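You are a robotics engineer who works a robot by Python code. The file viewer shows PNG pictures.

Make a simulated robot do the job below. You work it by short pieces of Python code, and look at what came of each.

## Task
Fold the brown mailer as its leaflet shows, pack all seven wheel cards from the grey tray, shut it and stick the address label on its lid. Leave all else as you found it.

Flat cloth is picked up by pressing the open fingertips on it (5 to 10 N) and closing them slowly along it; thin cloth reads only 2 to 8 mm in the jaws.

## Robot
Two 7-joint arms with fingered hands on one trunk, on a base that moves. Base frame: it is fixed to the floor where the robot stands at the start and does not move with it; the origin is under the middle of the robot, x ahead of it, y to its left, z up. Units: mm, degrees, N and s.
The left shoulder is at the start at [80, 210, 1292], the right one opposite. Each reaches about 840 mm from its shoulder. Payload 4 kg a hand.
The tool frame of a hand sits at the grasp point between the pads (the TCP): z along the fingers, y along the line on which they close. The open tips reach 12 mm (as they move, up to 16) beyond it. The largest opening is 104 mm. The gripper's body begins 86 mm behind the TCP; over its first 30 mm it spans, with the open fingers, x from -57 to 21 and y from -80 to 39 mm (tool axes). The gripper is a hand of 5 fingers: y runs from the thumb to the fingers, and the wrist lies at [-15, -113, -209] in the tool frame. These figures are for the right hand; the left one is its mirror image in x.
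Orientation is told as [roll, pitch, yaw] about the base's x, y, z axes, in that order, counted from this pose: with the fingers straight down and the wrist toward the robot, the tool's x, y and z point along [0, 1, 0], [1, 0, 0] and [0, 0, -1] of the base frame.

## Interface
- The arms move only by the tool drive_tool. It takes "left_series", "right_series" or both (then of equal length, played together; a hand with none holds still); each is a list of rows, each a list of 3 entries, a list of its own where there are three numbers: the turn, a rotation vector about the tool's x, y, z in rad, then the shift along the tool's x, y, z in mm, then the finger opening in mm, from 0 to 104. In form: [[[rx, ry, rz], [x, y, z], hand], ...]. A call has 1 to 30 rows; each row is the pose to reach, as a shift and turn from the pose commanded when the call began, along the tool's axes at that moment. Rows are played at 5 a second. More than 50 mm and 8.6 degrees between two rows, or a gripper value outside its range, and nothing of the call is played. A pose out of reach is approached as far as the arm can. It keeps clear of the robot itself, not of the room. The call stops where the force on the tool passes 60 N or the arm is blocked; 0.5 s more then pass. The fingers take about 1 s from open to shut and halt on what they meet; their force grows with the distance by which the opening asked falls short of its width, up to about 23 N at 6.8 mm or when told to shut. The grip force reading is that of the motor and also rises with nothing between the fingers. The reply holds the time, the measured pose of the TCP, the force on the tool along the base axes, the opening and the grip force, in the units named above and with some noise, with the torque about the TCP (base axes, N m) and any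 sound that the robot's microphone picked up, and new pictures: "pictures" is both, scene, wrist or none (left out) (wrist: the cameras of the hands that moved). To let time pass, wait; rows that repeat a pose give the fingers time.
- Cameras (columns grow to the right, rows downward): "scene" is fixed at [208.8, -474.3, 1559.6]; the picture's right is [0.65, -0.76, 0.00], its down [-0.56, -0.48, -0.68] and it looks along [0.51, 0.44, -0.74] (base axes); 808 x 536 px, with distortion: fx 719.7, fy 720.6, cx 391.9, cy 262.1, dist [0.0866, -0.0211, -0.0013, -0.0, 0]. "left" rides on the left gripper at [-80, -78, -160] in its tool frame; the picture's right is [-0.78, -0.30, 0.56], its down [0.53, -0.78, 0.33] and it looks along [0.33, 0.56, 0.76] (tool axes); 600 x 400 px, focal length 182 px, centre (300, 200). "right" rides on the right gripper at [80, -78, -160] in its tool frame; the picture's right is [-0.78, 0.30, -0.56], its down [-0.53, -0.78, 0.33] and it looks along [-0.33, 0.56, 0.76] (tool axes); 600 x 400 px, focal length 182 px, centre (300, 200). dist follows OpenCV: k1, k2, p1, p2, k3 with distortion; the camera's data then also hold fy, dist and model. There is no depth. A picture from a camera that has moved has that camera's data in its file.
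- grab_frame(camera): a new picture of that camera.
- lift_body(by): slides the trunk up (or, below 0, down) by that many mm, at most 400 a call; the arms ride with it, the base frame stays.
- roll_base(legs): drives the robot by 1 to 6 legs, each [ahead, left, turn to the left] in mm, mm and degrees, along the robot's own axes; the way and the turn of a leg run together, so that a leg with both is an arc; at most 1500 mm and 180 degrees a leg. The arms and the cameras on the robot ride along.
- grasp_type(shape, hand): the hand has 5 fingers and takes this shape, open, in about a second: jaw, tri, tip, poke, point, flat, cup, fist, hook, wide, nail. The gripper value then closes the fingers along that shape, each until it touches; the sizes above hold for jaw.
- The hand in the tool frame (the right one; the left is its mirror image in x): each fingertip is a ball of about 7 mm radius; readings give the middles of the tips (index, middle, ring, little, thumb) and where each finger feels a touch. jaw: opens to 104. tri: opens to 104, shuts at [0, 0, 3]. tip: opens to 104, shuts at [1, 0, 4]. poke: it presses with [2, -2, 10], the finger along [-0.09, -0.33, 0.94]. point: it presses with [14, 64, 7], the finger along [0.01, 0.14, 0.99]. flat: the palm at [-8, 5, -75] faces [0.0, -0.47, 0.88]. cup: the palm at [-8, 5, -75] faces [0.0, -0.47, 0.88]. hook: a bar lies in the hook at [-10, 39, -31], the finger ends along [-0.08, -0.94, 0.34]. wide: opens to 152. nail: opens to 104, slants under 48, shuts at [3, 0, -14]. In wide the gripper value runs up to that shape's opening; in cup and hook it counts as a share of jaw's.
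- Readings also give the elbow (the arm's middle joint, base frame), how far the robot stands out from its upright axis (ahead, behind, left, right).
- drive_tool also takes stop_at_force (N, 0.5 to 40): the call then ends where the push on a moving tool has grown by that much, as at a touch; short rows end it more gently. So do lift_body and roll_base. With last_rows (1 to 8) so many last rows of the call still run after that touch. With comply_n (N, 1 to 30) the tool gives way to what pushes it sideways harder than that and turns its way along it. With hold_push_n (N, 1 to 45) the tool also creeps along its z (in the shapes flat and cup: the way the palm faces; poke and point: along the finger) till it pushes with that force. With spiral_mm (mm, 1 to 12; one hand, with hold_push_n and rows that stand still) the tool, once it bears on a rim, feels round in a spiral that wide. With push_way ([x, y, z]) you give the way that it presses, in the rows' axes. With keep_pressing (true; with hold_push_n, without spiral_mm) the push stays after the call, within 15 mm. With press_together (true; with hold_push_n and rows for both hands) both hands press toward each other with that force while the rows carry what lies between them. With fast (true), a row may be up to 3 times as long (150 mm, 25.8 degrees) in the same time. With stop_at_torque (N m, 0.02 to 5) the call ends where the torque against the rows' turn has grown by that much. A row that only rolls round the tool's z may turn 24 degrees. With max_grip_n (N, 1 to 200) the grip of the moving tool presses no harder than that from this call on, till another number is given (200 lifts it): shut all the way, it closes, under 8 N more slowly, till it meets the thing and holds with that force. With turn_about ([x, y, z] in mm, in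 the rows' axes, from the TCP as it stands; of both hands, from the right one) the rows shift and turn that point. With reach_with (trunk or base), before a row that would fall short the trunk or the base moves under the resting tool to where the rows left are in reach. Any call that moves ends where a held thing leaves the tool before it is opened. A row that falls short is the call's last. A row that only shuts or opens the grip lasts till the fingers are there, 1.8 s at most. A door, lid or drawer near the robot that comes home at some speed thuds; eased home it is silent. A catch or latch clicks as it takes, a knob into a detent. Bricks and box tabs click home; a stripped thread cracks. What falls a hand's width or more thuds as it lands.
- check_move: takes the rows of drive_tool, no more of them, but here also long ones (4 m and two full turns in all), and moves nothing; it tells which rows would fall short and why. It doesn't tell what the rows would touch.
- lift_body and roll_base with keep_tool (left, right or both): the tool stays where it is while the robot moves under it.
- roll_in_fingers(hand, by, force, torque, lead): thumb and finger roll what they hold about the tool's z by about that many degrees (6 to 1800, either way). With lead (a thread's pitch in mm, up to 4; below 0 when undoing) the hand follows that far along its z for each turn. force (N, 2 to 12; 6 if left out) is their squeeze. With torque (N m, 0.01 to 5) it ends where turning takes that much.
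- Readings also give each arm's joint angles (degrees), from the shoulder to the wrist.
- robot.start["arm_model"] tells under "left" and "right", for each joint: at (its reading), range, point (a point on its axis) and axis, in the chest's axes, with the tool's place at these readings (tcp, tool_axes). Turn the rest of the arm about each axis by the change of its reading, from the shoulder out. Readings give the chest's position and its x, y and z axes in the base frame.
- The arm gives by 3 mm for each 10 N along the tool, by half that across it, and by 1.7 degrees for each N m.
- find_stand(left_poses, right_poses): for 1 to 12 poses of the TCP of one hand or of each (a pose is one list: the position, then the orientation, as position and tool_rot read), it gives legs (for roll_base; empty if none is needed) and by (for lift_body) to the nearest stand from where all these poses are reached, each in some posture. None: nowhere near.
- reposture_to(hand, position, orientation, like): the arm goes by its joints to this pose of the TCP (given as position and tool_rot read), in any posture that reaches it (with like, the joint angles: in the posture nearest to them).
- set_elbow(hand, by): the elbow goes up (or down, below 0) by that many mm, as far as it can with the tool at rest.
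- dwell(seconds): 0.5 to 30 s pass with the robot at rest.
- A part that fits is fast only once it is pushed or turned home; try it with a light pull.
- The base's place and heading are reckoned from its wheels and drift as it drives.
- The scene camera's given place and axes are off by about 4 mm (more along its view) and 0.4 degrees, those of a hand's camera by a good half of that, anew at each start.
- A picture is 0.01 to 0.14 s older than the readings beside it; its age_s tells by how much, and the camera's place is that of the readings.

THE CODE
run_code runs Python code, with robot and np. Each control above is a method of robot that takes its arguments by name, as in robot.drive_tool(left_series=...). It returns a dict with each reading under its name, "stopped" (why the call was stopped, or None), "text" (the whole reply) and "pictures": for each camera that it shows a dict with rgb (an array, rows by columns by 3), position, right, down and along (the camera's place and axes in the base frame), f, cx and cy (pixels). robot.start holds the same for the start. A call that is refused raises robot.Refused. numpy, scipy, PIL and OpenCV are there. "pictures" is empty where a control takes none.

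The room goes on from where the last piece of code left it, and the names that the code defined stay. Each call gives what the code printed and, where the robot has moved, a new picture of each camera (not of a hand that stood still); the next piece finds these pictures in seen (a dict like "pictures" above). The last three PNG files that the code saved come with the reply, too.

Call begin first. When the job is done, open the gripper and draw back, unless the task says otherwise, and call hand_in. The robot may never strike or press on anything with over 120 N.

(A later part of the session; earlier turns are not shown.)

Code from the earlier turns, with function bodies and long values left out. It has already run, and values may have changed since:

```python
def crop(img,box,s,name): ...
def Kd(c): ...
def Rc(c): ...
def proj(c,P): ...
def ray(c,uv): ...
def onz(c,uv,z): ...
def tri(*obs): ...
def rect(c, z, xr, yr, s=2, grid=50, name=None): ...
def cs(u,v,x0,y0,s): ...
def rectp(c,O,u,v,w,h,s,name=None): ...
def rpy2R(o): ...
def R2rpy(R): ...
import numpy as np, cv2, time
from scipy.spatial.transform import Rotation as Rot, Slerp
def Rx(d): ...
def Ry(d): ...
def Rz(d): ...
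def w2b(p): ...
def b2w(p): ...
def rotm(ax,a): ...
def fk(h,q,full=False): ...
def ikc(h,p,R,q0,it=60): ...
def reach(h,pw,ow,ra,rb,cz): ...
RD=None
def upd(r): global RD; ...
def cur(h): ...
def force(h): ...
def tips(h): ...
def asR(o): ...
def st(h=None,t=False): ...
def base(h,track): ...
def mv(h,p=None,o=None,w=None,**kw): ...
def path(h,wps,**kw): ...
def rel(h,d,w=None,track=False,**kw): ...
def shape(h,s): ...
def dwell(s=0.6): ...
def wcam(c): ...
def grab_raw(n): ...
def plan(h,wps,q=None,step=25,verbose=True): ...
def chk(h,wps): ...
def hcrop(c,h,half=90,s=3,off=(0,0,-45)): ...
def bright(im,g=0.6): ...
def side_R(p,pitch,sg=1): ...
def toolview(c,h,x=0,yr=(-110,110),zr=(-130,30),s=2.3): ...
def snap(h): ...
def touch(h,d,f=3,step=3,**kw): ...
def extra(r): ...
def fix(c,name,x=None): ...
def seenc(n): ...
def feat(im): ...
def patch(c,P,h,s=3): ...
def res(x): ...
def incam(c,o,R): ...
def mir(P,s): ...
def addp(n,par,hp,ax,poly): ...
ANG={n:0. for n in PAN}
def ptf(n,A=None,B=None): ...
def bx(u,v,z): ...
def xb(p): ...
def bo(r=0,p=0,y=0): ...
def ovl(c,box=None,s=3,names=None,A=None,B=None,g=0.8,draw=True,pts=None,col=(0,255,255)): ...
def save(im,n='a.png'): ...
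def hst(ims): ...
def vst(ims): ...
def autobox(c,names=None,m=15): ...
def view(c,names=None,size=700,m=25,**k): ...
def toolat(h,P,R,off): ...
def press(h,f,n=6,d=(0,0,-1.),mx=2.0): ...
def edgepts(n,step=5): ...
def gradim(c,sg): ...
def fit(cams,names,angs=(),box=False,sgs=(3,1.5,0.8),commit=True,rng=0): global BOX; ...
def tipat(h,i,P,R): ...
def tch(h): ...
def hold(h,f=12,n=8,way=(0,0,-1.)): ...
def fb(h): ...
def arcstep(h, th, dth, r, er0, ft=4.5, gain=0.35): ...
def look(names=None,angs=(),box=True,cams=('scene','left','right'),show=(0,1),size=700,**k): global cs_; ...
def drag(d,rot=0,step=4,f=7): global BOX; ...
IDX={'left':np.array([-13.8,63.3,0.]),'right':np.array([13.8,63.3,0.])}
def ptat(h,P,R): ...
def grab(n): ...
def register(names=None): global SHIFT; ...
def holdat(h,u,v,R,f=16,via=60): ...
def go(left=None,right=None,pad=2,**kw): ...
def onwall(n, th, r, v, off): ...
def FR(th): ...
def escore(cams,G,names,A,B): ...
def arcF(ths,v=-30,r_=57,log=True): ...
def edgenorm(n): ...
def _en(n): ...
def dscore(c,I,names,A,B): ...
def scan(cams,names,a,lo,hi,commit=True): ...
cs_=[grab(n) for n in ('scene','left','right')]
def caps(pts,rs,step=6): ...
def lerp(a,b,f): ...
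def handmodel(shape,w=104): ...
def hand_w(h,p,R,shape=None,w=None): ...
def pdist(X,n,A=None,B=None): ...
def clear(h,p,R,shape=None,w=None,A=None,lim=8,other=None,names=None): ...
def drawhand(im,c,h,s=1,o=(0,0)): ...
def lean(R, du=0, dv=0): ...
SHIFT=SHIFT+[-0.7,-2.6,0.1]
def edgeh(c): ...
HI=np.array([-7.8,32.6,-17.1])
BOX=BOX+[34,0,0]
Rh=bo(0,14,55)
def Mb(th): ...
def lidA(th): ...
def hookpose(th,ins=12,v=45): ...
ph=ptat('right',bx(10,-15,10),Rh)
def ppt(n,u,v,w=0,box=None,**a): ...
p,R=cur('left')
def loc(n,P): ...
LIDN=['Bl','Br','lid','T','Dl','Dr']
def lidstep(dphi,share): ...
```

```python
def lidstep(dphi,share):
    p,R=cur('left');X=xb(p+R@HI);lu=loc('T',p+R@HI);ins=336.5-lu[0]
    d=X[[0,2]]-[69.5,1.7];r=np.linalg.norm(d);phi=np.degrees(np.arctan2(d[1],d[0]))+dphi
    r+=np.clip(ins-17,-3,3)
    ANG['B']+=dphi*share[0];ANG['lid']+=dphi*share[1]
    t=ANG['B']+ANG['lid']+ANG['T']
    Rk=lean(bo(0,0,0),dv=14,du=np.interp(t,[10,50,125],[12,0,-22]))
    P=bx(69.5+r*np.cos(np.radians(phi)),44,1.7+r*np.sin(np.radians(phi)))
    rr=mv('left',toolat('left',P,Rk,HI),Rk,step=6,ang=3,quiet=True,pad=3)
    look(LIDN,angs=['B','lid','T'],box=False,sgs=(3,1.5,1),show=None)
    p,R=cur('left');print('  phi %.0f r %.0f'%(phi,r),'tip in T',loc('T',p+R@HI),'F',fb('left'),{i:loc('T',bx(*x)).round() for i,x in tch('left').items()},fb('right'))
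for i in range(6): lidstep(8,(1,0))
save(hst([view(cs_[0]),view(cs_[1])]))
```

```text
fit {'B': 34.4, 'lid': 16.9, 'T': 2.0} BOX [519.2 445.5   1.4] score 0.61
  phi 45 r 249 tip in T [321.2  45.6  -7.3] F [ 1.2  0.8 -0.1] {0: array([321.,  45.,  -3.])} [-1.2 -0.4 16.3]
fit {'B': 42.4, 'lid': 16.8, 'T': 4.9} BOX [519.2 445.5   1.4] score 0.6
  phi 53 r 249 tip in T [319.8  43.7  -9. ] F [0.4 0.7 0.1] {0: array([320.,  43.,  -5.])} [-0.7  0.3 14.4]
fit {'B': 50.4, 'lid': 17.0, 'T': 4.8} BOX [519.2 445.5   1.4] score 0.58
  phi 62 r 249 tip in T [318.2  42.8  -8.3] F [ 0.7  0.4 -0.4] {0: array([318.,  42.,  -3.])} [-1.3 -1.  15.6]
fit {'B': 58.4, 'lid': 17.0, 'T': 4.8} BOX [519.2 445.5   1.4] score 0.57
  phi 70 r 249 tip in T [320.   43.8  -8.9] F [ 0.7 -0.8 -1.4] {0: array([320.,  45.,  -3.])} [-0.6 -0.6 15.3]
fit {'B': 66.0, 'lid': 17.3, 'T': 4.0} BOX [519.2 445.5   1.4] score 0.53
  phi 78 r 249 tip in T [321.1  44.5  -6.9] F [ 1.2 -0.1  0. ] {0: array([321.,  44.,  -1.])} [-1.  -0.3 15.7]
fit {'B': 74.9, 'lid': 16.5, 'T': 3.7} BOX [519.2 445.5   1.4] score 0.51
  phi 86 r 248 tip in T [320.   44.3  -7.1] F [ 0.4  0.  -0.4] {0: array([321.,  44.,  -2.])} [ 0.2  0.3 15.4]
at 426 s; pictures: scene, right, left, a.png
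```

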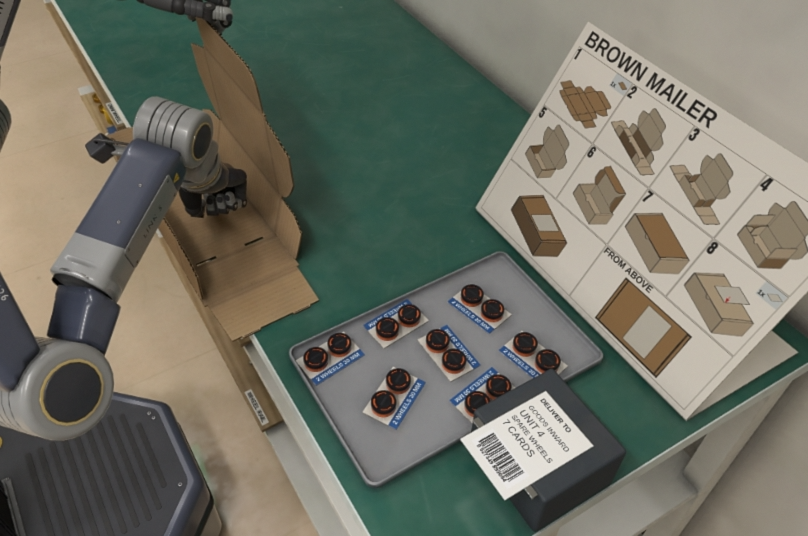

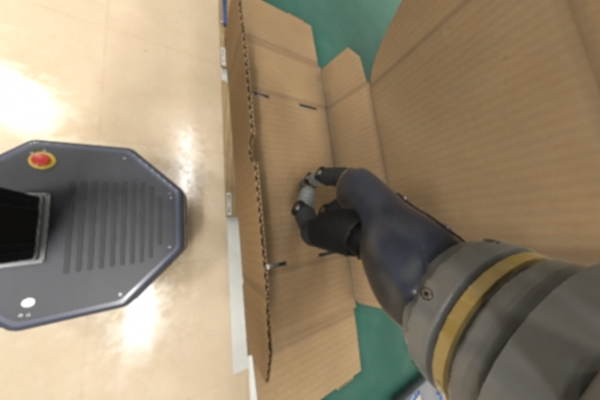

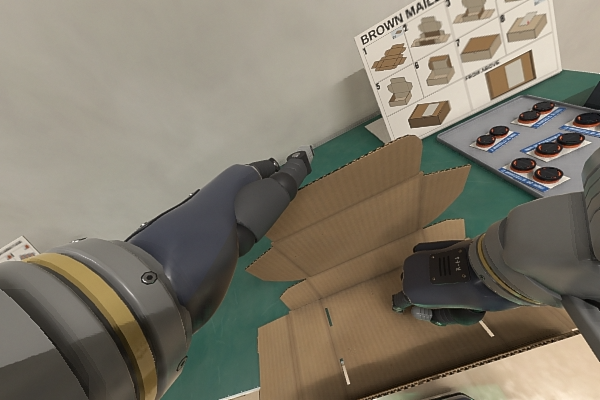

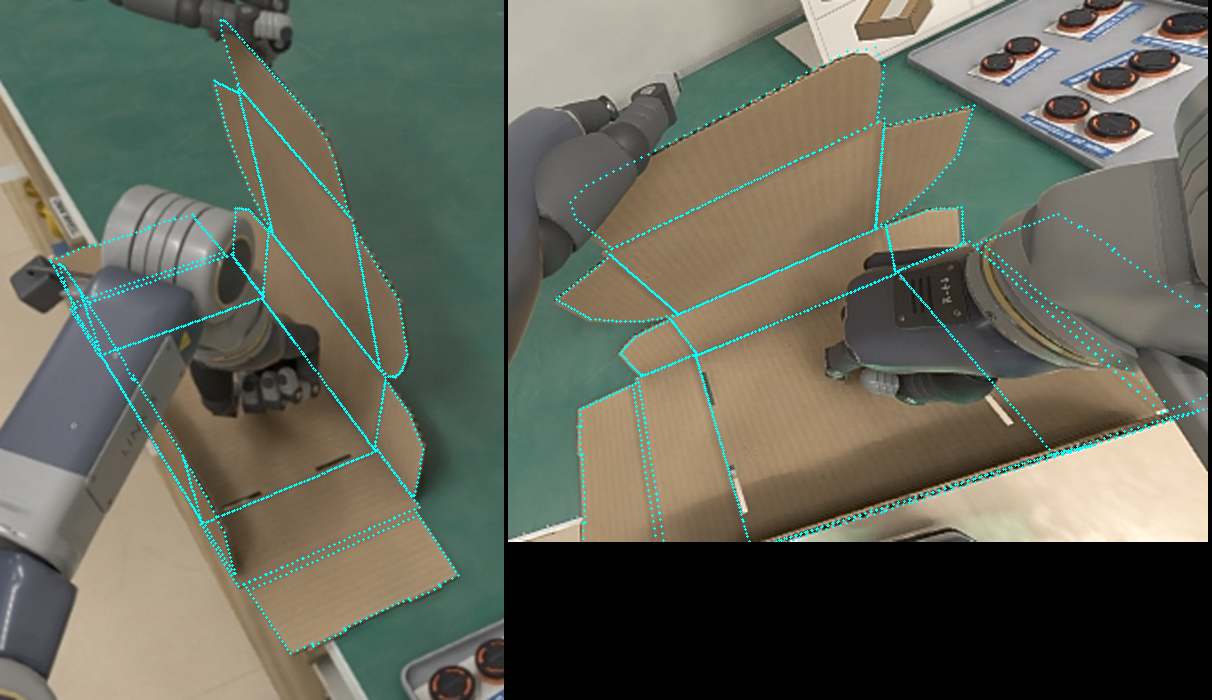

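```python
lidstep(8,(1,0))
for i in range(3): lidstep(-10,(-0.0+0.68,0.42))
for i in range(3): lidstep(-6,(0.68,0.42))
save(hst([view(cs_[0]),view(cs_[1])]))
```

```text
fit {'B': 82.3, 'lid': 17.2, 'T': 3.4} BOX [519.2 445.5   1.4] score 0.47
  phi 94 r 249 tip in T [315.4  43.7  -6.6] F [-0.2 -0.5  0.5] {2: array([306.,  79.,   1.])} [ 0.6 -1.  16. ]
fit {'B': 75.6, 'lid': 12.5, 'T': 3.5} BOX [519.2 445.5   1.4] score 0.53
  phi 84 r 247 tip in T [319.7  45.2  -7.6] F [ 0.7 -1.  -0.4] {0: array([318.,  45.,  -2.])} [-1.1 -1.  16.2]
fit {'B': 67.8, 'lid': 9.9, 'T': 4.3} BOX [519.2 445.5   1.4] score 0.53
  phi 74 r 250 tip in T [318.6  42.8  -8.1] F [-0.1 -0.3 -0.7] {0: array([318.,  43.,  -3.])} [-0.3 -0.4 15.6]
fit {'B': 59.9, 'lid': 7.5, 'T': 4.7} BOX [519.2 445.5   1.4] score 0.58
  phi 64 r 250 tip in T [319.8  44.7  -9.5] F [-0.2  0.6  0.6] {} [-1.2 -0.7 15.4]
fit {'B': 54.4, 'lid': 6.8, 'T': 3.3} BOX [519.2 445.5   1.4] score 0.61
  phi 58 r 250 tip in T [320.1  45.6  -9. ] F [ 0.8 -0.1  0.3] {} [-0.8 -0.5 15.8]
fit {'B': 50.0, 'lid': 5.2, 'T': 2.8} BOX [519.2 445.5   1.4] score 0.62
  phi 52 r 250 tip in T [319.2  41.8  -8.4] F [-0.   1.   0.5] {3: array([309.,  93.,   1.])} [ 0.1  0.1 16.2]
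fit {'B': 47.9, 'lid': 3.5, 'T': 3.9} BOX [519.2 445.5   1.4] score 0.63
  phi 46 r 250 tip in T [316.3  44.9 -21.8] F [-0.5 -1.1  0.5] {} [-0.1 -0.9 15.3]
at 440 s; pictures: scene, right, left, a.png
```

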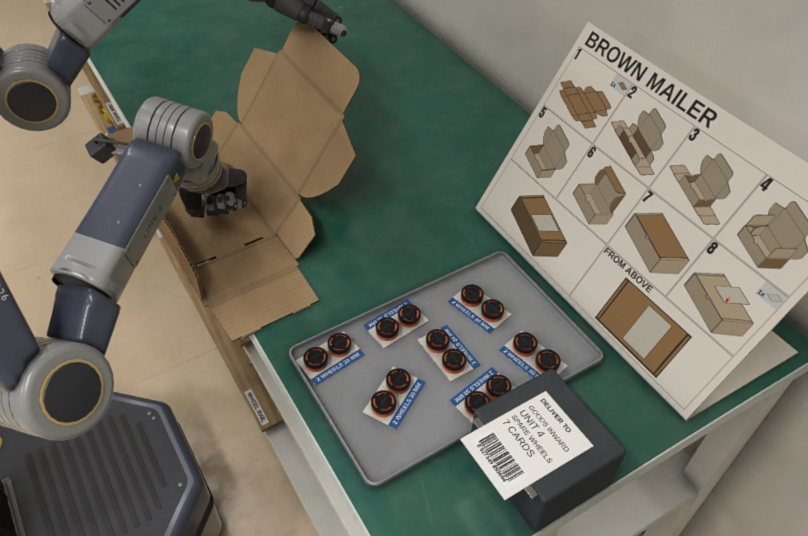

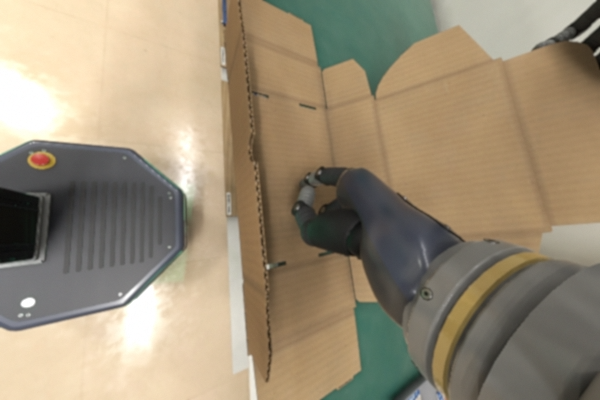

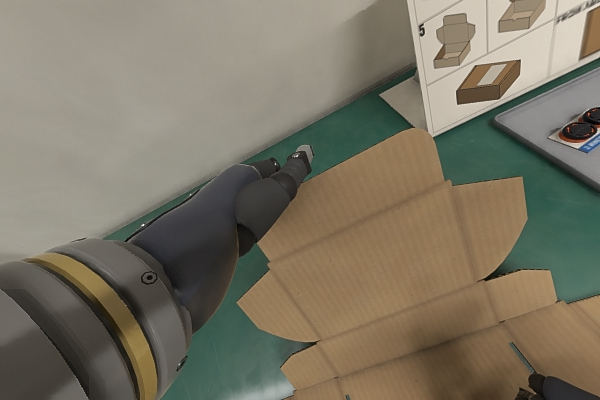

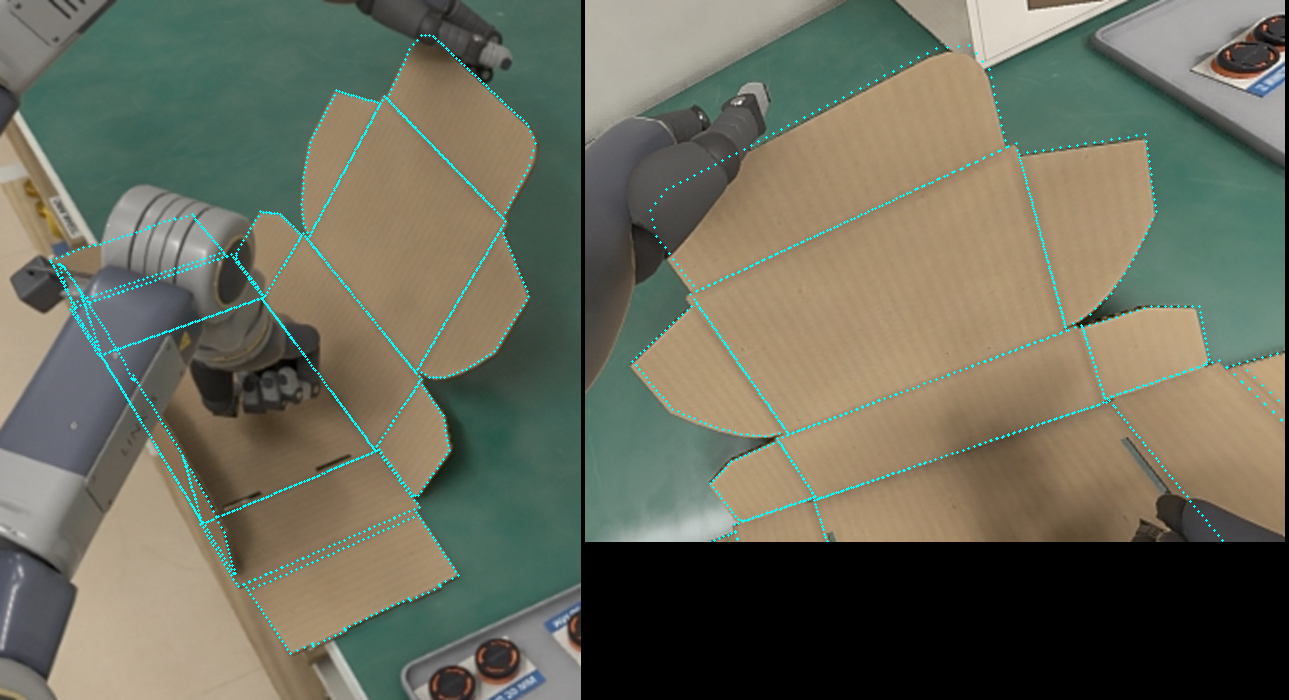

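```python
def camat(h,p,R):
    s=1 if h=='right' else -1;R=asR(R);c0=cs_[2] if h=='right' else cs_[1]
    p0,R0_=cur(h);T=R@R0_.T
    d=dict(c0);d['position']=np.array(p)+T@(c0['position']-p0)
    for k in ('right','down','along'): d[k]=T@c0[k]
    return d
c=camat('right',(481,387.8,819.9),(14.1,8.9,95.9))
print([onz(c,uv,0).round() for uv in [(18,120),(0,132),(250,28),(290,20),(95,15),(0,200),(0,390),(0,60)]])
ph_R=bo(0,-5,75);ph=ptat('right',bx(12,-165,10),ph_R)
def hookpose2(th,v=20):
    A=dict(B=th,lid=float(np.interp(th,[48,80,125],[4,17,19])),T=4.);t=sum(A.values())
    R=lean(bo(0,0,0),dv=14,du=np.interp(t,[10,50,125,150],[12,0,-22,-25]))
    return toolat('left',ppt('T',336.5-17,v,-8,**A),R,HI),R,A
for th in (48,70,90,105,115,124):
    p,R,A=hookpose2(th);print(th,xb(p+R@HI),clear('left',p,R,A=A,other=(ph,ph_R)),clear('right',ph,ph_R,A=A,lim=15))
RD0=RD['chest position'];RD['chest position']=np.array(RD0)+w2b([-130,0,70])
plan('left',[hookpose2(th)[:2] for th in (48,70,90,105,115,124)]);plan('right',[(ph,ph_R)]);RD['chest position']=RD0
```

```text
[array([-752.,  430.,    0.]), array([-744.,  350.,    0.]), array([-486., 1927.,    0.]), array([-332., 2362.,   -0.]), array([-1097.,  1175.,     0.]), array([-501.,  134.,   -0.]), array([  -3., -309.,    0.]), array([-1058.,   630.,     0.])]
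48 [231.1  20.  193.1] {'index-T': -1, 'ring-T': 3, 'little-T': -7} {'index-Sr': 0, 'index-Rr': 6, 'index-Ir': 13, 'index-table': 3}
70 [119.9  20.  246.1] {'index-T': -1, 'middle-T': 7, 'ring-T': 0, 'little-T': -6} {'index-Sr': 0, 'index-Rr': 6, 'index-Ir': 13, 'index-table': 3}
90 [ 19.4  20.  245.2] {'index-T': -1, 'middle-T': 4, 'ring-T': -3, 'little-T': -5} {'index-Sr': 0, 'index-Rr': 6, 'index-Ir': 13, 'index-table': 3}
105 [-43.7  20.  222.8] {'index-T': -1, 'middle-T': 1, 'ring-T': -5, 'little-T': -5} {'index-Sr': 0, 'index-Rr': 6, 'index-Ir': 13, 'index-table': 3}
115 [-81.5  20.  198.8] {'index-T': -1, 'middle-T': -1, 'ring-T': -6, 'little-T': -6} {'index-Sr': 0, 'index-Rr': 6, 'index-Ir': 13, 'index-table': 3}
124 [-111.2   20.   171.8] {'index-T': -1, 'middle-T': -2, 'ring-T': -7, 'little-T': -7} {'index-Sr': 0, 'index-Rr': 6, 'index-Ir': 13, 'index-table': 3}
  plan [718. 474. 974.] q [-17.  57.  11.  40.  -4. -56.  14.] err 0.2 0.2 elbow [ 304.  582. 1115.] wrist [ 597.  536. 1169.]
  plan [ 610.  471. 1022.] q [-25.  35.  10.  85.  -6. -69.  18.] err 0.1 0.0 elbow [ 212.  588. 1035.] wrist [ 459.  533. 1196.]
  plan [ 513.  469. 1018.] q [-32.  14.   8. 108. -12. -66.  26.] err 0.1 0.1 elbow [116. 625. 997.] wrist [ 342.  530. 1172.]
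  plan [452. 467. 993.] q [-37.  -2.   4. 116. -22. -57.  38.] err 0.1 0.1 elbow [ 47. 673. 994.] wrist [ 270.  528. 1135.]
  plan [415. 466. 969.] q [-40. -12.   0. 118. -32. -52.  49.] err 0.2 0.2 elbow [  11.  706. 1003.] wrist [ 230.  527. 1107.]
  plan [385. 466. 941.] q [-41. -19.  -4. 116. -43. -47.  62.] err 0.2 0.2 elbow [ -14.  731. 1016.] wrist [ 198.  526. 1076.]
  plan [534. 216. 804.] q [ 40.  45. -59.  41.  84. -71. -94.] err 0.2 0.2 elbow [ 226.   90. 1075.] wrist [ 517.   85. 1003.]
at 440 s; pictures: none, as the robot has not moved
```

```python
rel('right',(0,0,90),quiet=True)
mv('right',ptat('right',bx(12,-165,70),ph_R),ph_R,quiet=True)
r=upd(robot.lift_body(by=70,keep_tool='both'));extra(r)
r=upd(robot.roll_base(legs=[[-130,0,0]],keep_tool='both'));extra(r);CMD={};dwell();st();print(b2w(RD['chest position']))
NF=['base','Sl','Il','Sr','Ir']+LIDN
look(LIDN,angs=['B','lid','T'],box=False,show=None)
d=register(NF)
look(NF,box=False,show=(0,2))
```

```text
L p [729.6 498.7 963.1] o [-13.6  -0.2   1.2] F [-0.4 -0.4 -0.1] w 40.0 g 0.1 hook q [-14  59  11  36  -3 -56  11] {}
R p [535.4 214.4 863.9] o [-0.1 -5.  76.5] F [-1.2  0.5  0.6] w 96.0 g 0.0 point q [ 45  47 -60  54  81 -76 -84] {}
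[  -0.1  442.9 1293.2]
fit {'B': 47.3, 'lid': 4.4, 'T': 2.2} BOX [519.2 445.5   1.4] score 0.66
fit {} BOX [519.5 445.5   1.5] score 0.7
fit {} BOX [518.7 448.1   1.2] score 0.43
fit {} BOX [521.4 447.8   1.4] score 0.64
fit {} BOX [519.  447.4   1.3] score 0.51
wrist - scene [-0.6  1.9 -0.2]
at 449 s; pictures: scene, right, a.png
```

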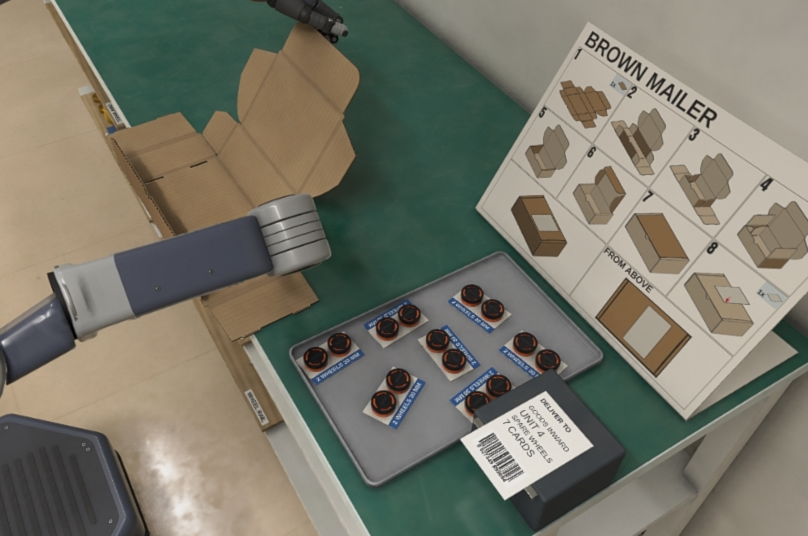

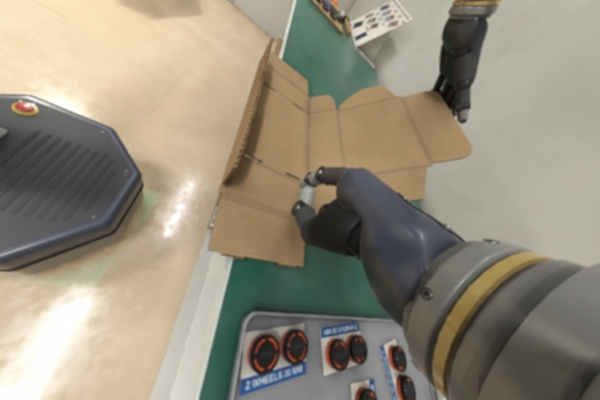

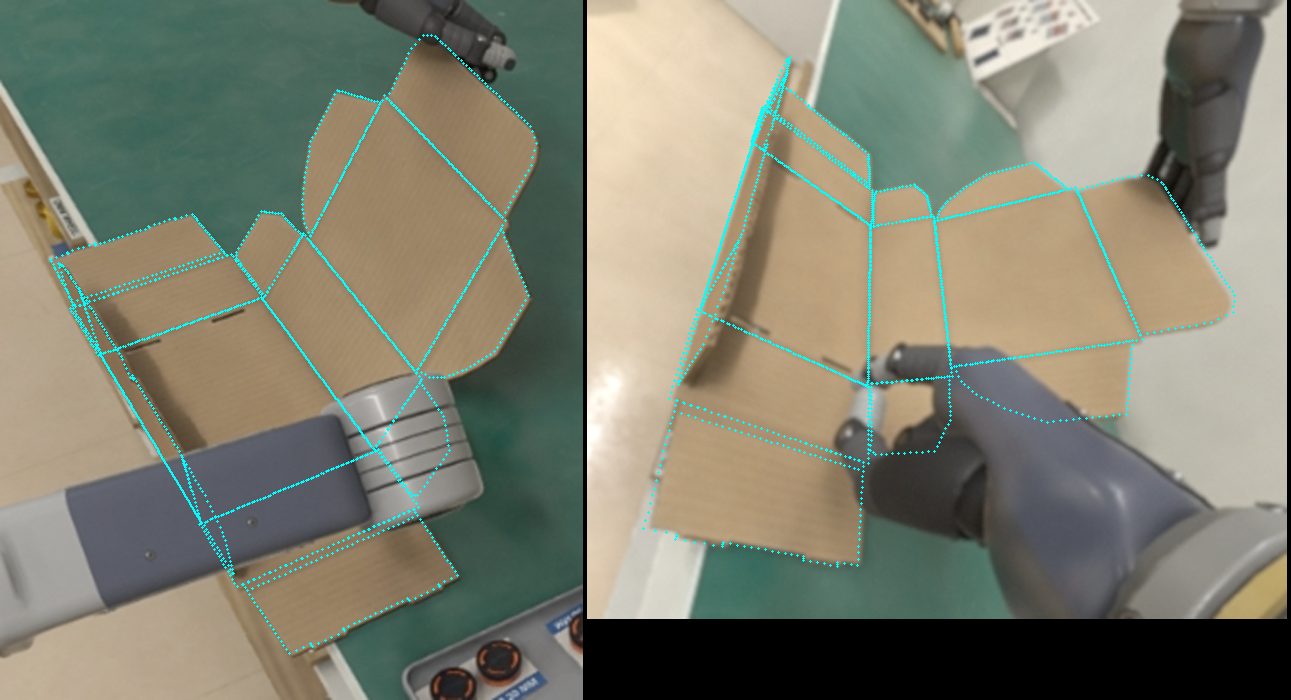

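```python
SHIFT=SHIFT+[0,1.8,-0.15]
holdat('right',14,-166,ph_R,f=17,via=40)
def lidto(phi,r=249,v=44,dv=14):
    t=phi+np.interp(phi,[50,90],[0,9])
    Rk=lean(bo(0,0,0),dv=dv,du=np.interp(t,[10,50,125,150],[12,0,-22,-25]))
    P=bx(69.5+r*np.cos(np.radians(phi)),v,1.7+r*np.sin(np.radians(phi)))
    return (toolat('left',P,Rk,HI),Rk)
def lidrep(box=False):
    if box: look(['base','Sl','Il','Sr','Ir'],sgs=(2,1),show=None)
    look(LIDN,angs=['B','lid','T'],box=False,sgs=(3,1.5,1),show=None)
    p,R=cur('left');print('  tip in T',loc('T',p+R@HI),'F',fb('left'),{i:loc('T',bx(*x)).round() for i,x in tch('left').items()},fb('right'))
path('left',[lidto(f) for f in (52,60,68,76,84,92)],step=8,quiet=True)
ANG.update(B=80,lid=17,T=3.5);lidrep(True)
for f in (100,108,116,124):
    path('left',[lidto(f)],step=8,quiet=True);ANG['B']+=8;lidrep()
save(hst([view(cs_[0]),view(cs_[2])]))
```

```text
>> stopped in row 7 (right hand): the force on the tool changed by as much as was asked; the commanded pose now l
R p [536.2 220.2 798.2] o [ 0.  -7.5 76.5] F [-1.6 -1.9 16.1] w 0.0 g 0.0 point q [ 38  45 -55  38  84 -72 -98] {'touch': [[15.1, 65.6, 4.2], None, None, None, None]}
{0: [14.2, -160.4, 2.6]}
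fit {} BOX [520.5 449.    1.4] score 0.63
fit {'B': 85.0, 'lid': 11.5, 'T': 2.2} BOX [520.5 449.    1.4] score 0.59
  tip in T [320.4  42.9  -7.2] F [ 0.6 -0.5 -0.3] {} [ 0.1  0.8 16.9]
fit {'B': 92.7, 'lid': 12.4, 'T': 1.5} BOX [520.5 449.    1.4] score 0.56
  tip in T [316.1  44.1  -8. ] F [ 0.5 -0.   0.5] {2: array([307.,  79.,  -0.])} [-1.   1.7 16.1]
fit {'B': 99.9, 'lid': 14.1, 'T': 1.7} BOX [520.5 449.    1.4] score 0.55
  tip in T [320.8  44.3 -10.4] F [0.2 0.5 0.1] {2: array([311.,  79.,  -2.])} [-0.7 -0.  17.2]
fit {'B': 107.7, 'lid': 14.2, 'T': 1.9} BOX [520.5 449.    1.4] score 0.57
  tip in T [318.6  43.5 -11.7] F [ 0.5 -0.   1.1] {2: array([309.,  79.,  -2.])} [-0.5 -0.2 17.2]
fit {'B': 116.7, 'lid': 13.9, 'T': 1.3} BOX [520.5 449.    1.4] score 0.55
  tip in T [317.   44.3 -13. ] F [ 0.3 -0.7 -0.2] {2: array([305.,  80.,  -2.])} [-0.3  0.4 16.4]
at 470 s; pictures: scene, right, left, a.png
```

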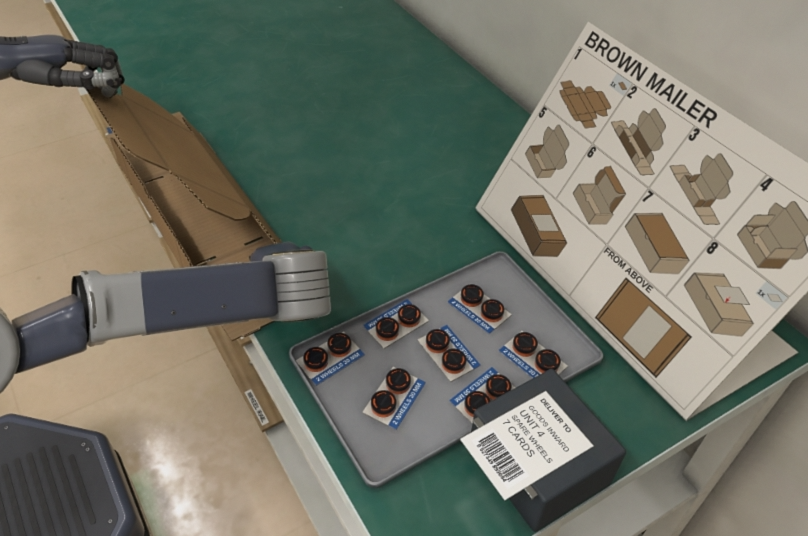

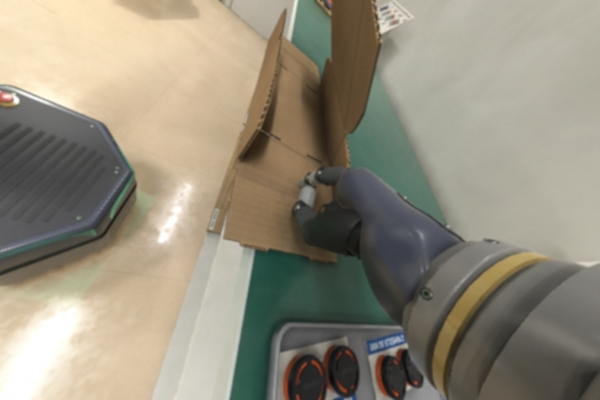

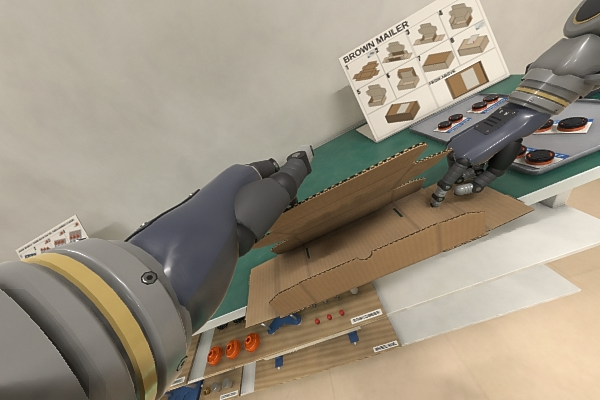

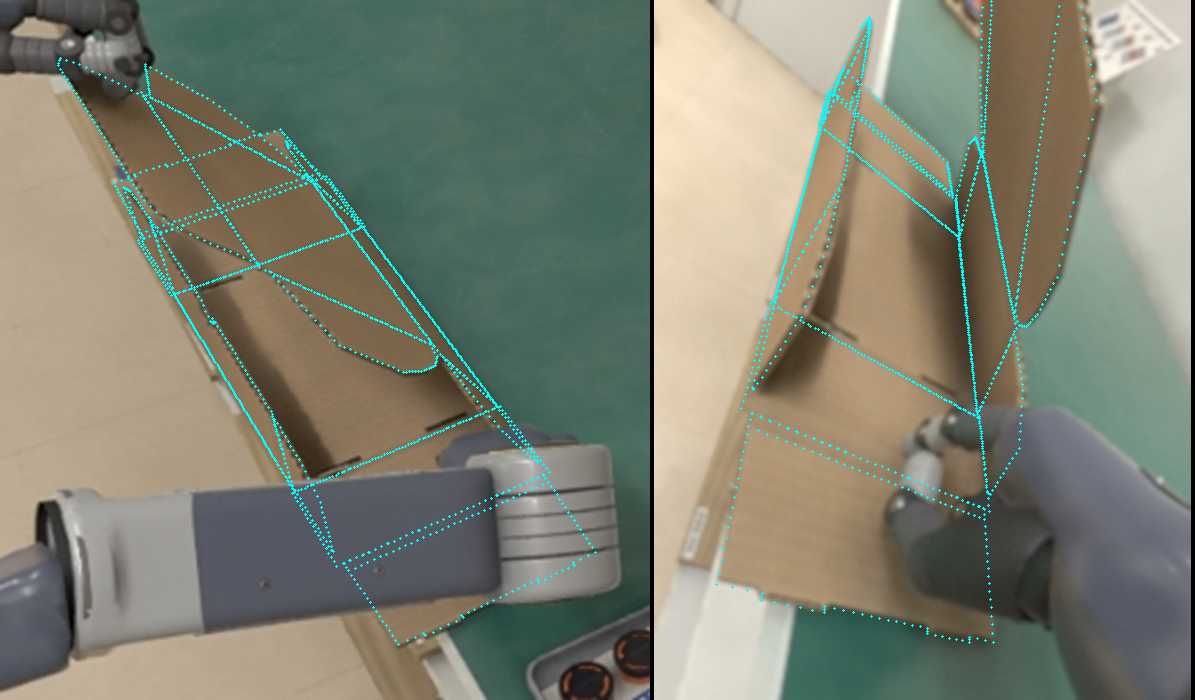

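```python
path('left',[lidto(127)],step=8,quiet=True);ANG['B']+=3;lidrep()
path('left',[lidto(f) for f in (120,112,104,96,88,80)],step=8,quiet=True)
ANG.update(B=85,lid=4,T=2);lidrep(True)
scan(cs_[1:],['F','Fl','Fr'],'F',80,100)
save(hst([view(cs_[0]),view(cs_[2])]))
```

```text
fit {'B': 121.2, 'lid': 11.7, 'T': 2.9} BOX [520.5 449.    1.4] score 0.55
  tip in T [316.9  45.6 -13. ] F [ 0.7 -0.5 -0.1] {2: array([304.,  80.,  -2.])} [-0.9 -0.1 17.5]
fit {} BOX [520.3 448.9   1.5] score 0.56
fit {'B': 88.5, 'lid': 6.4, 'T': 0.7} BOX [520.3 448.9   1.5] score 0.59
  tip in T [312.3  42.6 -56.2] F [ 0.3  0.2 -0.2] {} [-0.4  0.9 17.5]
scan F 99.2 [(99.2, 0.127), (95.2, -0.011)]
at 477 s; pictures: scene, right, left, a.png
```

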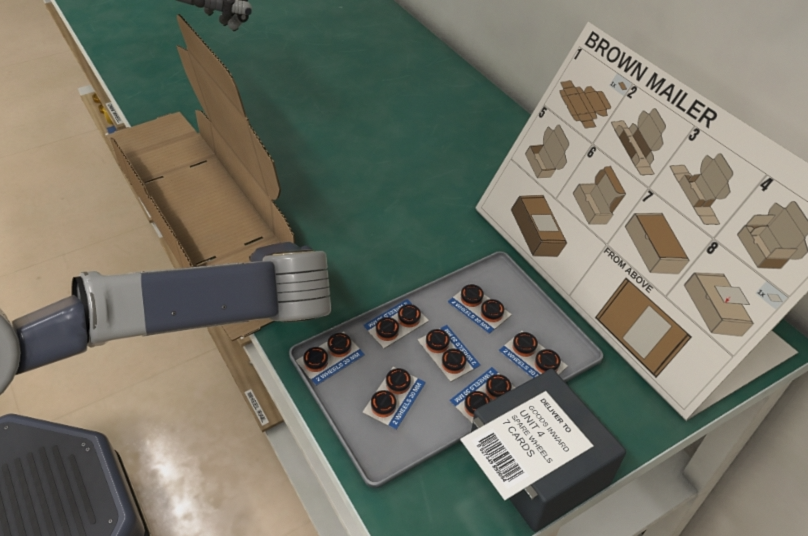

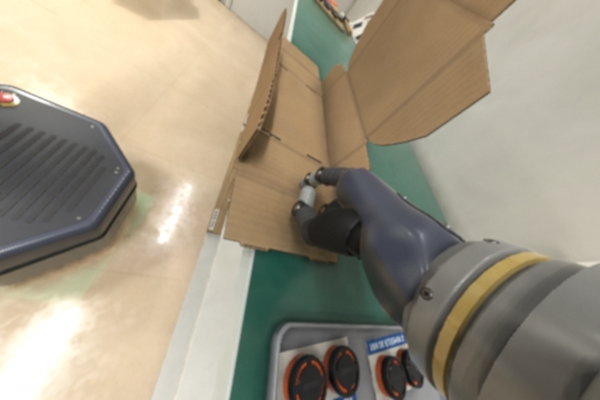

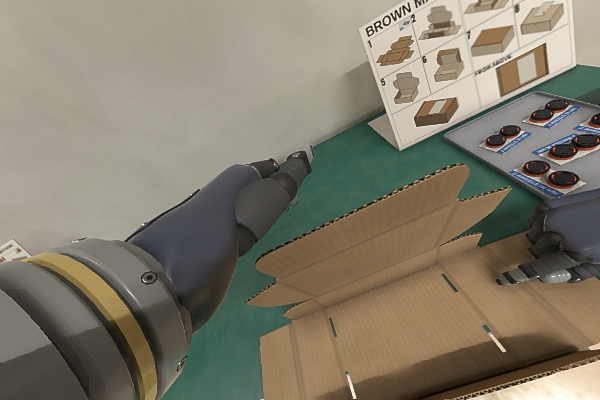

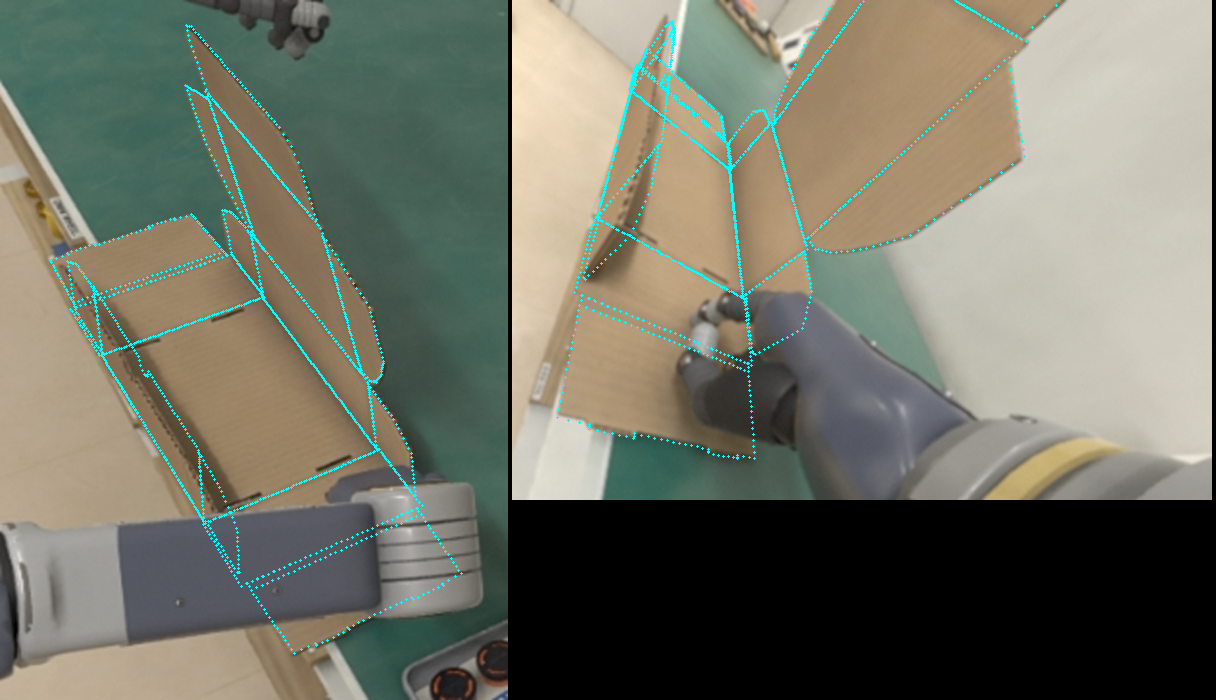

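```python
ANG['F']=90.5
rel('right',(0,-10,60),quiet=True)
p,R=cur('left');path('left',[(p+[0,0,60],None),(p+[-60,170,60],None),(bx(-60,220,150),bo(0,0,-35))],quiet=True)
shape('left','point')
mv('right',bx(-60,-220,150),bo(0,0,35),quiet=True)
r=upd(robot.roll_base(legs=[[70,0,0]],keep_tool='both'));extra(r);CMD={};dwell();st();print(b2w(RD['chest position']))
d=register(NF)
look(['F','Fl','Fr'],angs=['F','Fl','Fr'],box=False,sgs=(1.2,.8),show=(1,2),size=780)
```

```text
L p [451.3 668.6 950.2] o [ -0.1   0.2 -33.5] F [-0.1 -0.3 -0.2] w 0.0 g 0.0 point q [  4   2  18 119  30 -97 -46] {}
R p [465.9 227.  949.6] o [ 0.3  0.  36.3] F [ 0.3 -0.5  0.2] w 0.2 g 0.1 point q [ 88  12 -74 116  38 -91 -38] {}
[  67.9  443.8 1292.5]
fit {} BOX [520.6 436.1   1. ] score 0.62
fit {} BOX [521.7 434.8   1. ] score 0.61
fit {} BOX [520.  435.3   1. ] score 0.56
fit {} BOX [520.9 435.2   1.1] score 0.58
wrist - scene [ 0.3 -0.9  0.1]
fit {'F': 91.1, 'Fl': 0.2, 'Fr': -1.5} BOX [520.9 435.2   1.1] score 0.52
at 491 s; pictures: scene, right, left, a.png
```

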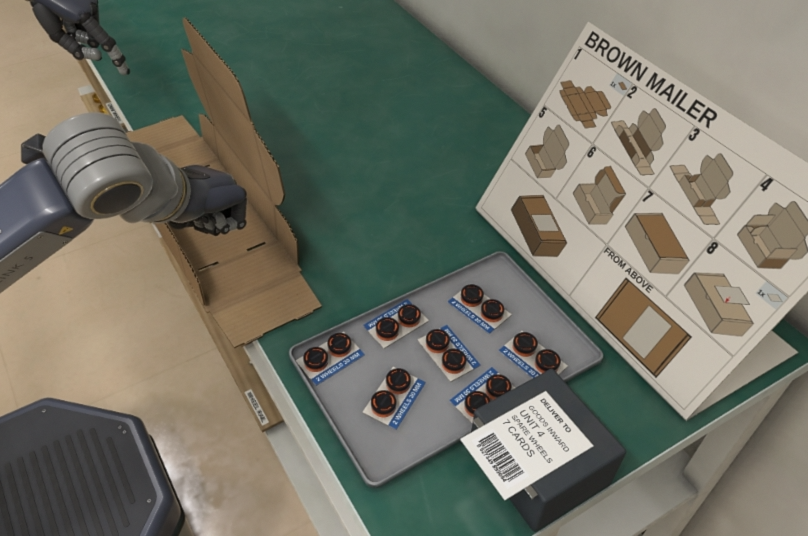

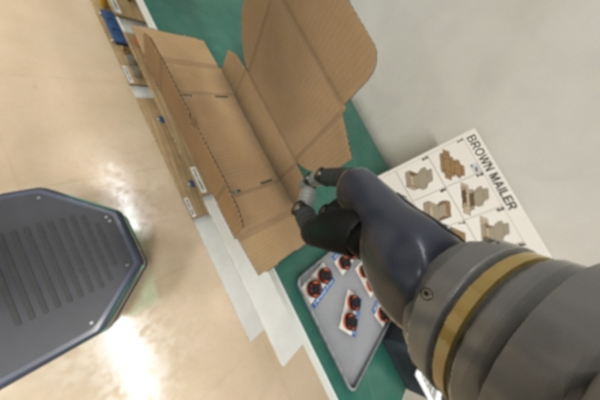

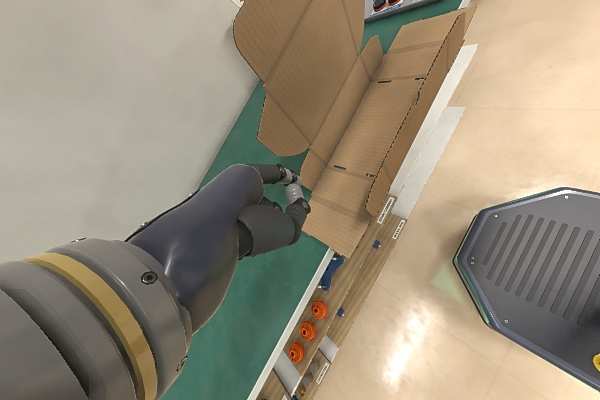

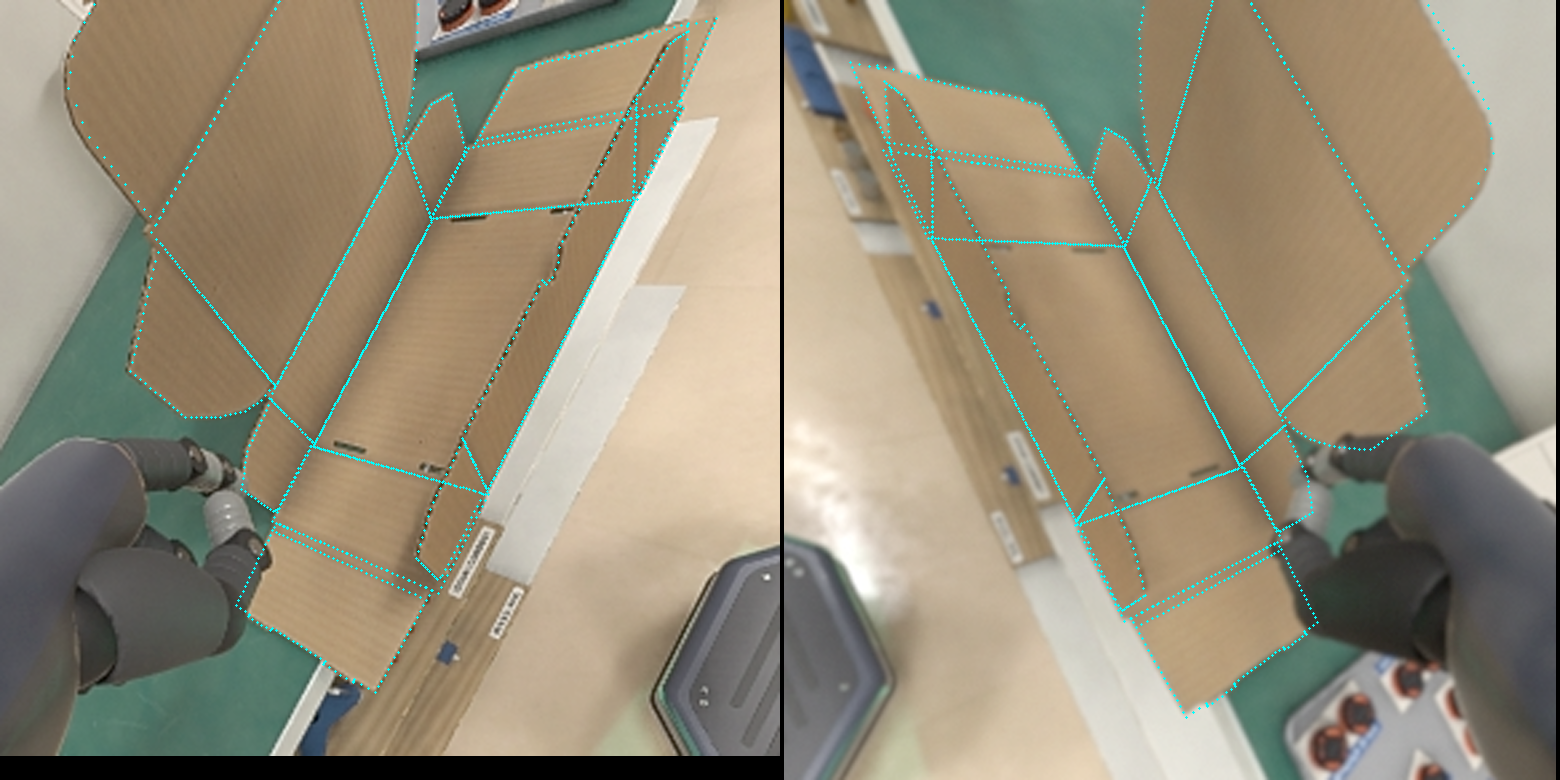

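```python
ANG.update(F=91,Fl=0,Fr=0)
def pathclear(h,wps,lim=5,other=True,shape=None,w=None,A=None,start=None,names=None):
    p0,Ra=start or cur(h);o={}
    for wp in wps:
        p=p0 if wp[0] is None else np.array(wp[0],float);R=Ra if wp[1] is None else asR(wp[1])
        rv=Rot.from_matrix(Ra.T@R).as_rotvec();m=max(1,int(np.linalg.norm(p-p0)/8)+1,int(np.degrees(np.linalg.norm(rv))/4)+1)
        for k in range(1,m+1):
            for a,d in clear(h,p0+(p-p0)*k/m,Ra@Rot.from_rotvec(rv*k/m).as_matrix(),shape,w,A,lim,other,names).items(): o[a]=min(o.get(a,99),d)
        p0,Ra=p,R
    return o
def spath(h,wps,allow=(),mind=1,**kw):
    o=pathclear(h,wps);bad={a:d for a,d in o.items() if d<mind and not any(x in a for x in allow)}
    if bad: raise RuntimeError('path not clear %s'%bad)
    if not plan(h,wps,verbose=False): plan(h,wps);raise RuntimeError('reach')
    if o: print('  near',o)
    return path(h,wps,**kw)
def earpose(n,phi,r=50,z=23,off=-8.8,lean_=0):
    h='left' if n[1]=='l' else 'right';s=1 if h=='left' else -1;sg=-1 if n[0]=='F' else 1
    A={n:phi,n[0]:ANG[n[0]]+lean_}
    if n[0]=='F': R=bo(0,0,-s*np.interp(phi,[0,90,125],[25,75,88]))
    else: R=bo(0,np.interp(phi,[0,60,125],[-10,-8,0]),-s*np.interp(phi,[0,40,90,125],[100,92,62,45]))
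    P=ppt(n,sg*(69.5+z-1.7),s*(106+r),off,**A)
    return ptat(h,P,R),R,A
Rhr=bo(0,14,60);phr=ptat('right',bx(5,-10,10),Rhr);print(clear('right',phr,Rhr,lim=12))
for n in ('Fl','Bl'):
    for phi in (-12,0,30,60,90,110,125):
        p,R,A=earpose(n,phi);A[n]=max(phi,0)
        if n=='Bl': A['Fl']=90
        print(n,phi,xb(p+R@IDX['left']),clear('left',p,R,A=A,lim=9,other=(phr,Rhr)))
    plan('left',[earpose(n,phi)[:2] for phi in (-12,60,125)])
```

```text
{'index-base': 0, 'index-table': 3, 'little-lid': 10, 'palm-lid': 10}
Fl -12 [-88.1 153.1  23.3] {}
Fl 0 [-77.9 156.   23.2] {'index-Fl': 0}
Fl 30 [-51.8 153.7  22.7] {'index-Fl': 0}
Fl 60 [-30.2 138.6  22.3] {'index-Fl': 0}
Fl 90 [-19.1 114.8  22.1] {'index-Fl': 0}
Fl 110 [-19.1  97.2  22.1] {'index-Fl': 0}
Fl 125 [-23.1  84.5  22.2] {'index-Fl': 0}
  plan [378. 625. 823.] q [  1. -29.   6. 114.  26. -54. -40.] err 0.0 0.0 elbow [ -18.  647. 1040.] wrist [ 280.  685. 1033.]
  plan [465. 634. 822.] q [ -4.   1.  21.  92.  35. -84. -75.] err 0.1 0.0 elbow [132. 648. 992.] wrist [ 417.  737. 1032.]
  plan [507. 583. 822.] q [ -5.  19.  16.  74.  32. -96. -95.] err 0.0 0.0 elbow [ 221.  642. 1002.] wrist [ 515.  697. 1031.]
Bl -12 [ 89.1 153.1  22.5] {}
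Bl 0 [ 78.9 156.   22.8] {'index-Bl': 0}
Bl 30 [ 52.7 153.7  23.5] {'index-Bl': 0}
Bl 60 [ 31.2 138.6  24. ] {'index-Bl': 0}
Bl 90 [ 20.1 114.8  24.3] {'index-Bl': 0}
Bl 110 [20.1 97.2 24.3] {'index-Bl': 0, 'thumb-Fl': 6}
Bl 125 [24.1 84.5 24.2] {'index-Bl': 0, 'thumb-Fl': -7}
  plan [630. 649. 811.] q [  14.   60.    9.    3.   34.  -85. -126.] err 11.8 11.8 elbow [ 386.  714. 1125.] wrist [ 652.  788. 1006.]
  plan [551. 639. 815.] q [   9.   26.   14.   59.   38.  -93. -101.] err 0.1 0.0 elbow [ 259.  668. 1015.] wrist [ 538.  780. 1007.]
  plan [507. 574. 824.] q [ -9.   3.  11.  91.  27. -69. -50.] err 0.1 0.1 elbow [138. 651. 992.] wrist [ 436.  664. 1033.]
at 491 s; pictures: none, as the robot has not moved
```

```python
r=upd(robot.lift_body(by=-60,keep_tool='both'));extra(r);CMD={};dwell()
def holdat(h,u,v,R,f=16,via=110,pre=()):
    spath(h,list(pre)+[(ptat(h,bx(u,v,via),R),R),(ptat(h,bx(u,v,17),R),R)],allow=('index-base','index-table','index-S'),quiet=True)
    rel(h,(0,0,-14),step=2,stop_at_force=2,quiet=True);hold(h,f,n=12);print(tch(h))
def unhold(h,up=40):
    p,R=cur(h);mv(h,p+[0,0,4],R,step=2,quiet=True,pad=3);rel(h,(0,0,up),quiet=True)
Rhr=bo(0,14,55)
holdat('right',2,-10,Rhr)
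p,R,A=earpose('Bl',-14)
out=Rz(BOX[2])@[0,60,0]
spath('left',[(bx(0,280,110),bo(0,-5,-70)),(p+out+[0,0,20],R),(p+out,R),(p,R)])
look(NF,show=(0,1))
```

```text
>> stopped in row 6 (right hand): the force on the tool changed by as much as was asked; the commanded pose now l
R p [500.2 366.2 822.8] o [ 0.2 12.2 56.1] F [-4.  -2.8 14.1] w 0.2 g 0.1 point q [ 42  32 -75  94  40 -78 -18] {'touch': [[12.2, 70.7, 5.1], None, None, None, None]}
{0: [7.0, -5.9, 2.9]}
  plan [516. 715. 910.] q [  29.   29.   -0.   87.   47. -114.  -77.] err 0.2 0.2 elbow [254. 716. 959.] wrist [ 482.  843. 1108.]
  plan [631. 709. 831.] q [  21.   67.   -8.    3.   48.  -96. -124.] err 1.2 1.2 elbow [ 395.  754. 1100.] wrist [ 667.  852. 1018.]
  plan [631. 709. 811.] q [  21.   66.   -8.    3.   48.  -94. -126.] err 6.0 6.0 elbow [ 391.  752. 1091.] wrist [ 660.  850. 1001.]
  plan [632. 649. 811.] q [  15.   61.   -7.   12.   49.  -94. -118.] err 2.2 0.2 elbow [ 386.  725. 1068.] wrist [670. 793. 998.]
Traceback (most recent call last):
  File "code61", line 12, in <module>
    spath('left',[(bx(0,280,110),bo(0,-5,-70)),(p+out+[0,0,20],R),(p+out,R),(p,R)])
    ~~~~~^^^^^^^^^^^^^^^^^^^^^^^^^^^^^^^^^^^^^^^^^^^^^^^^^^^^^^^^^^^^^^^^^^^^^^^^^^
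  File "code60", line 15, in spath
    if not plan(h,wps,verbose=False): plan(h,wps);raise RuntimeError('reach')
                                                  ^^^^^^^^^^^^^^^^^^^^^^^^^^^
RuntimeError: reach
at 500 s; pictures: scene, right
```

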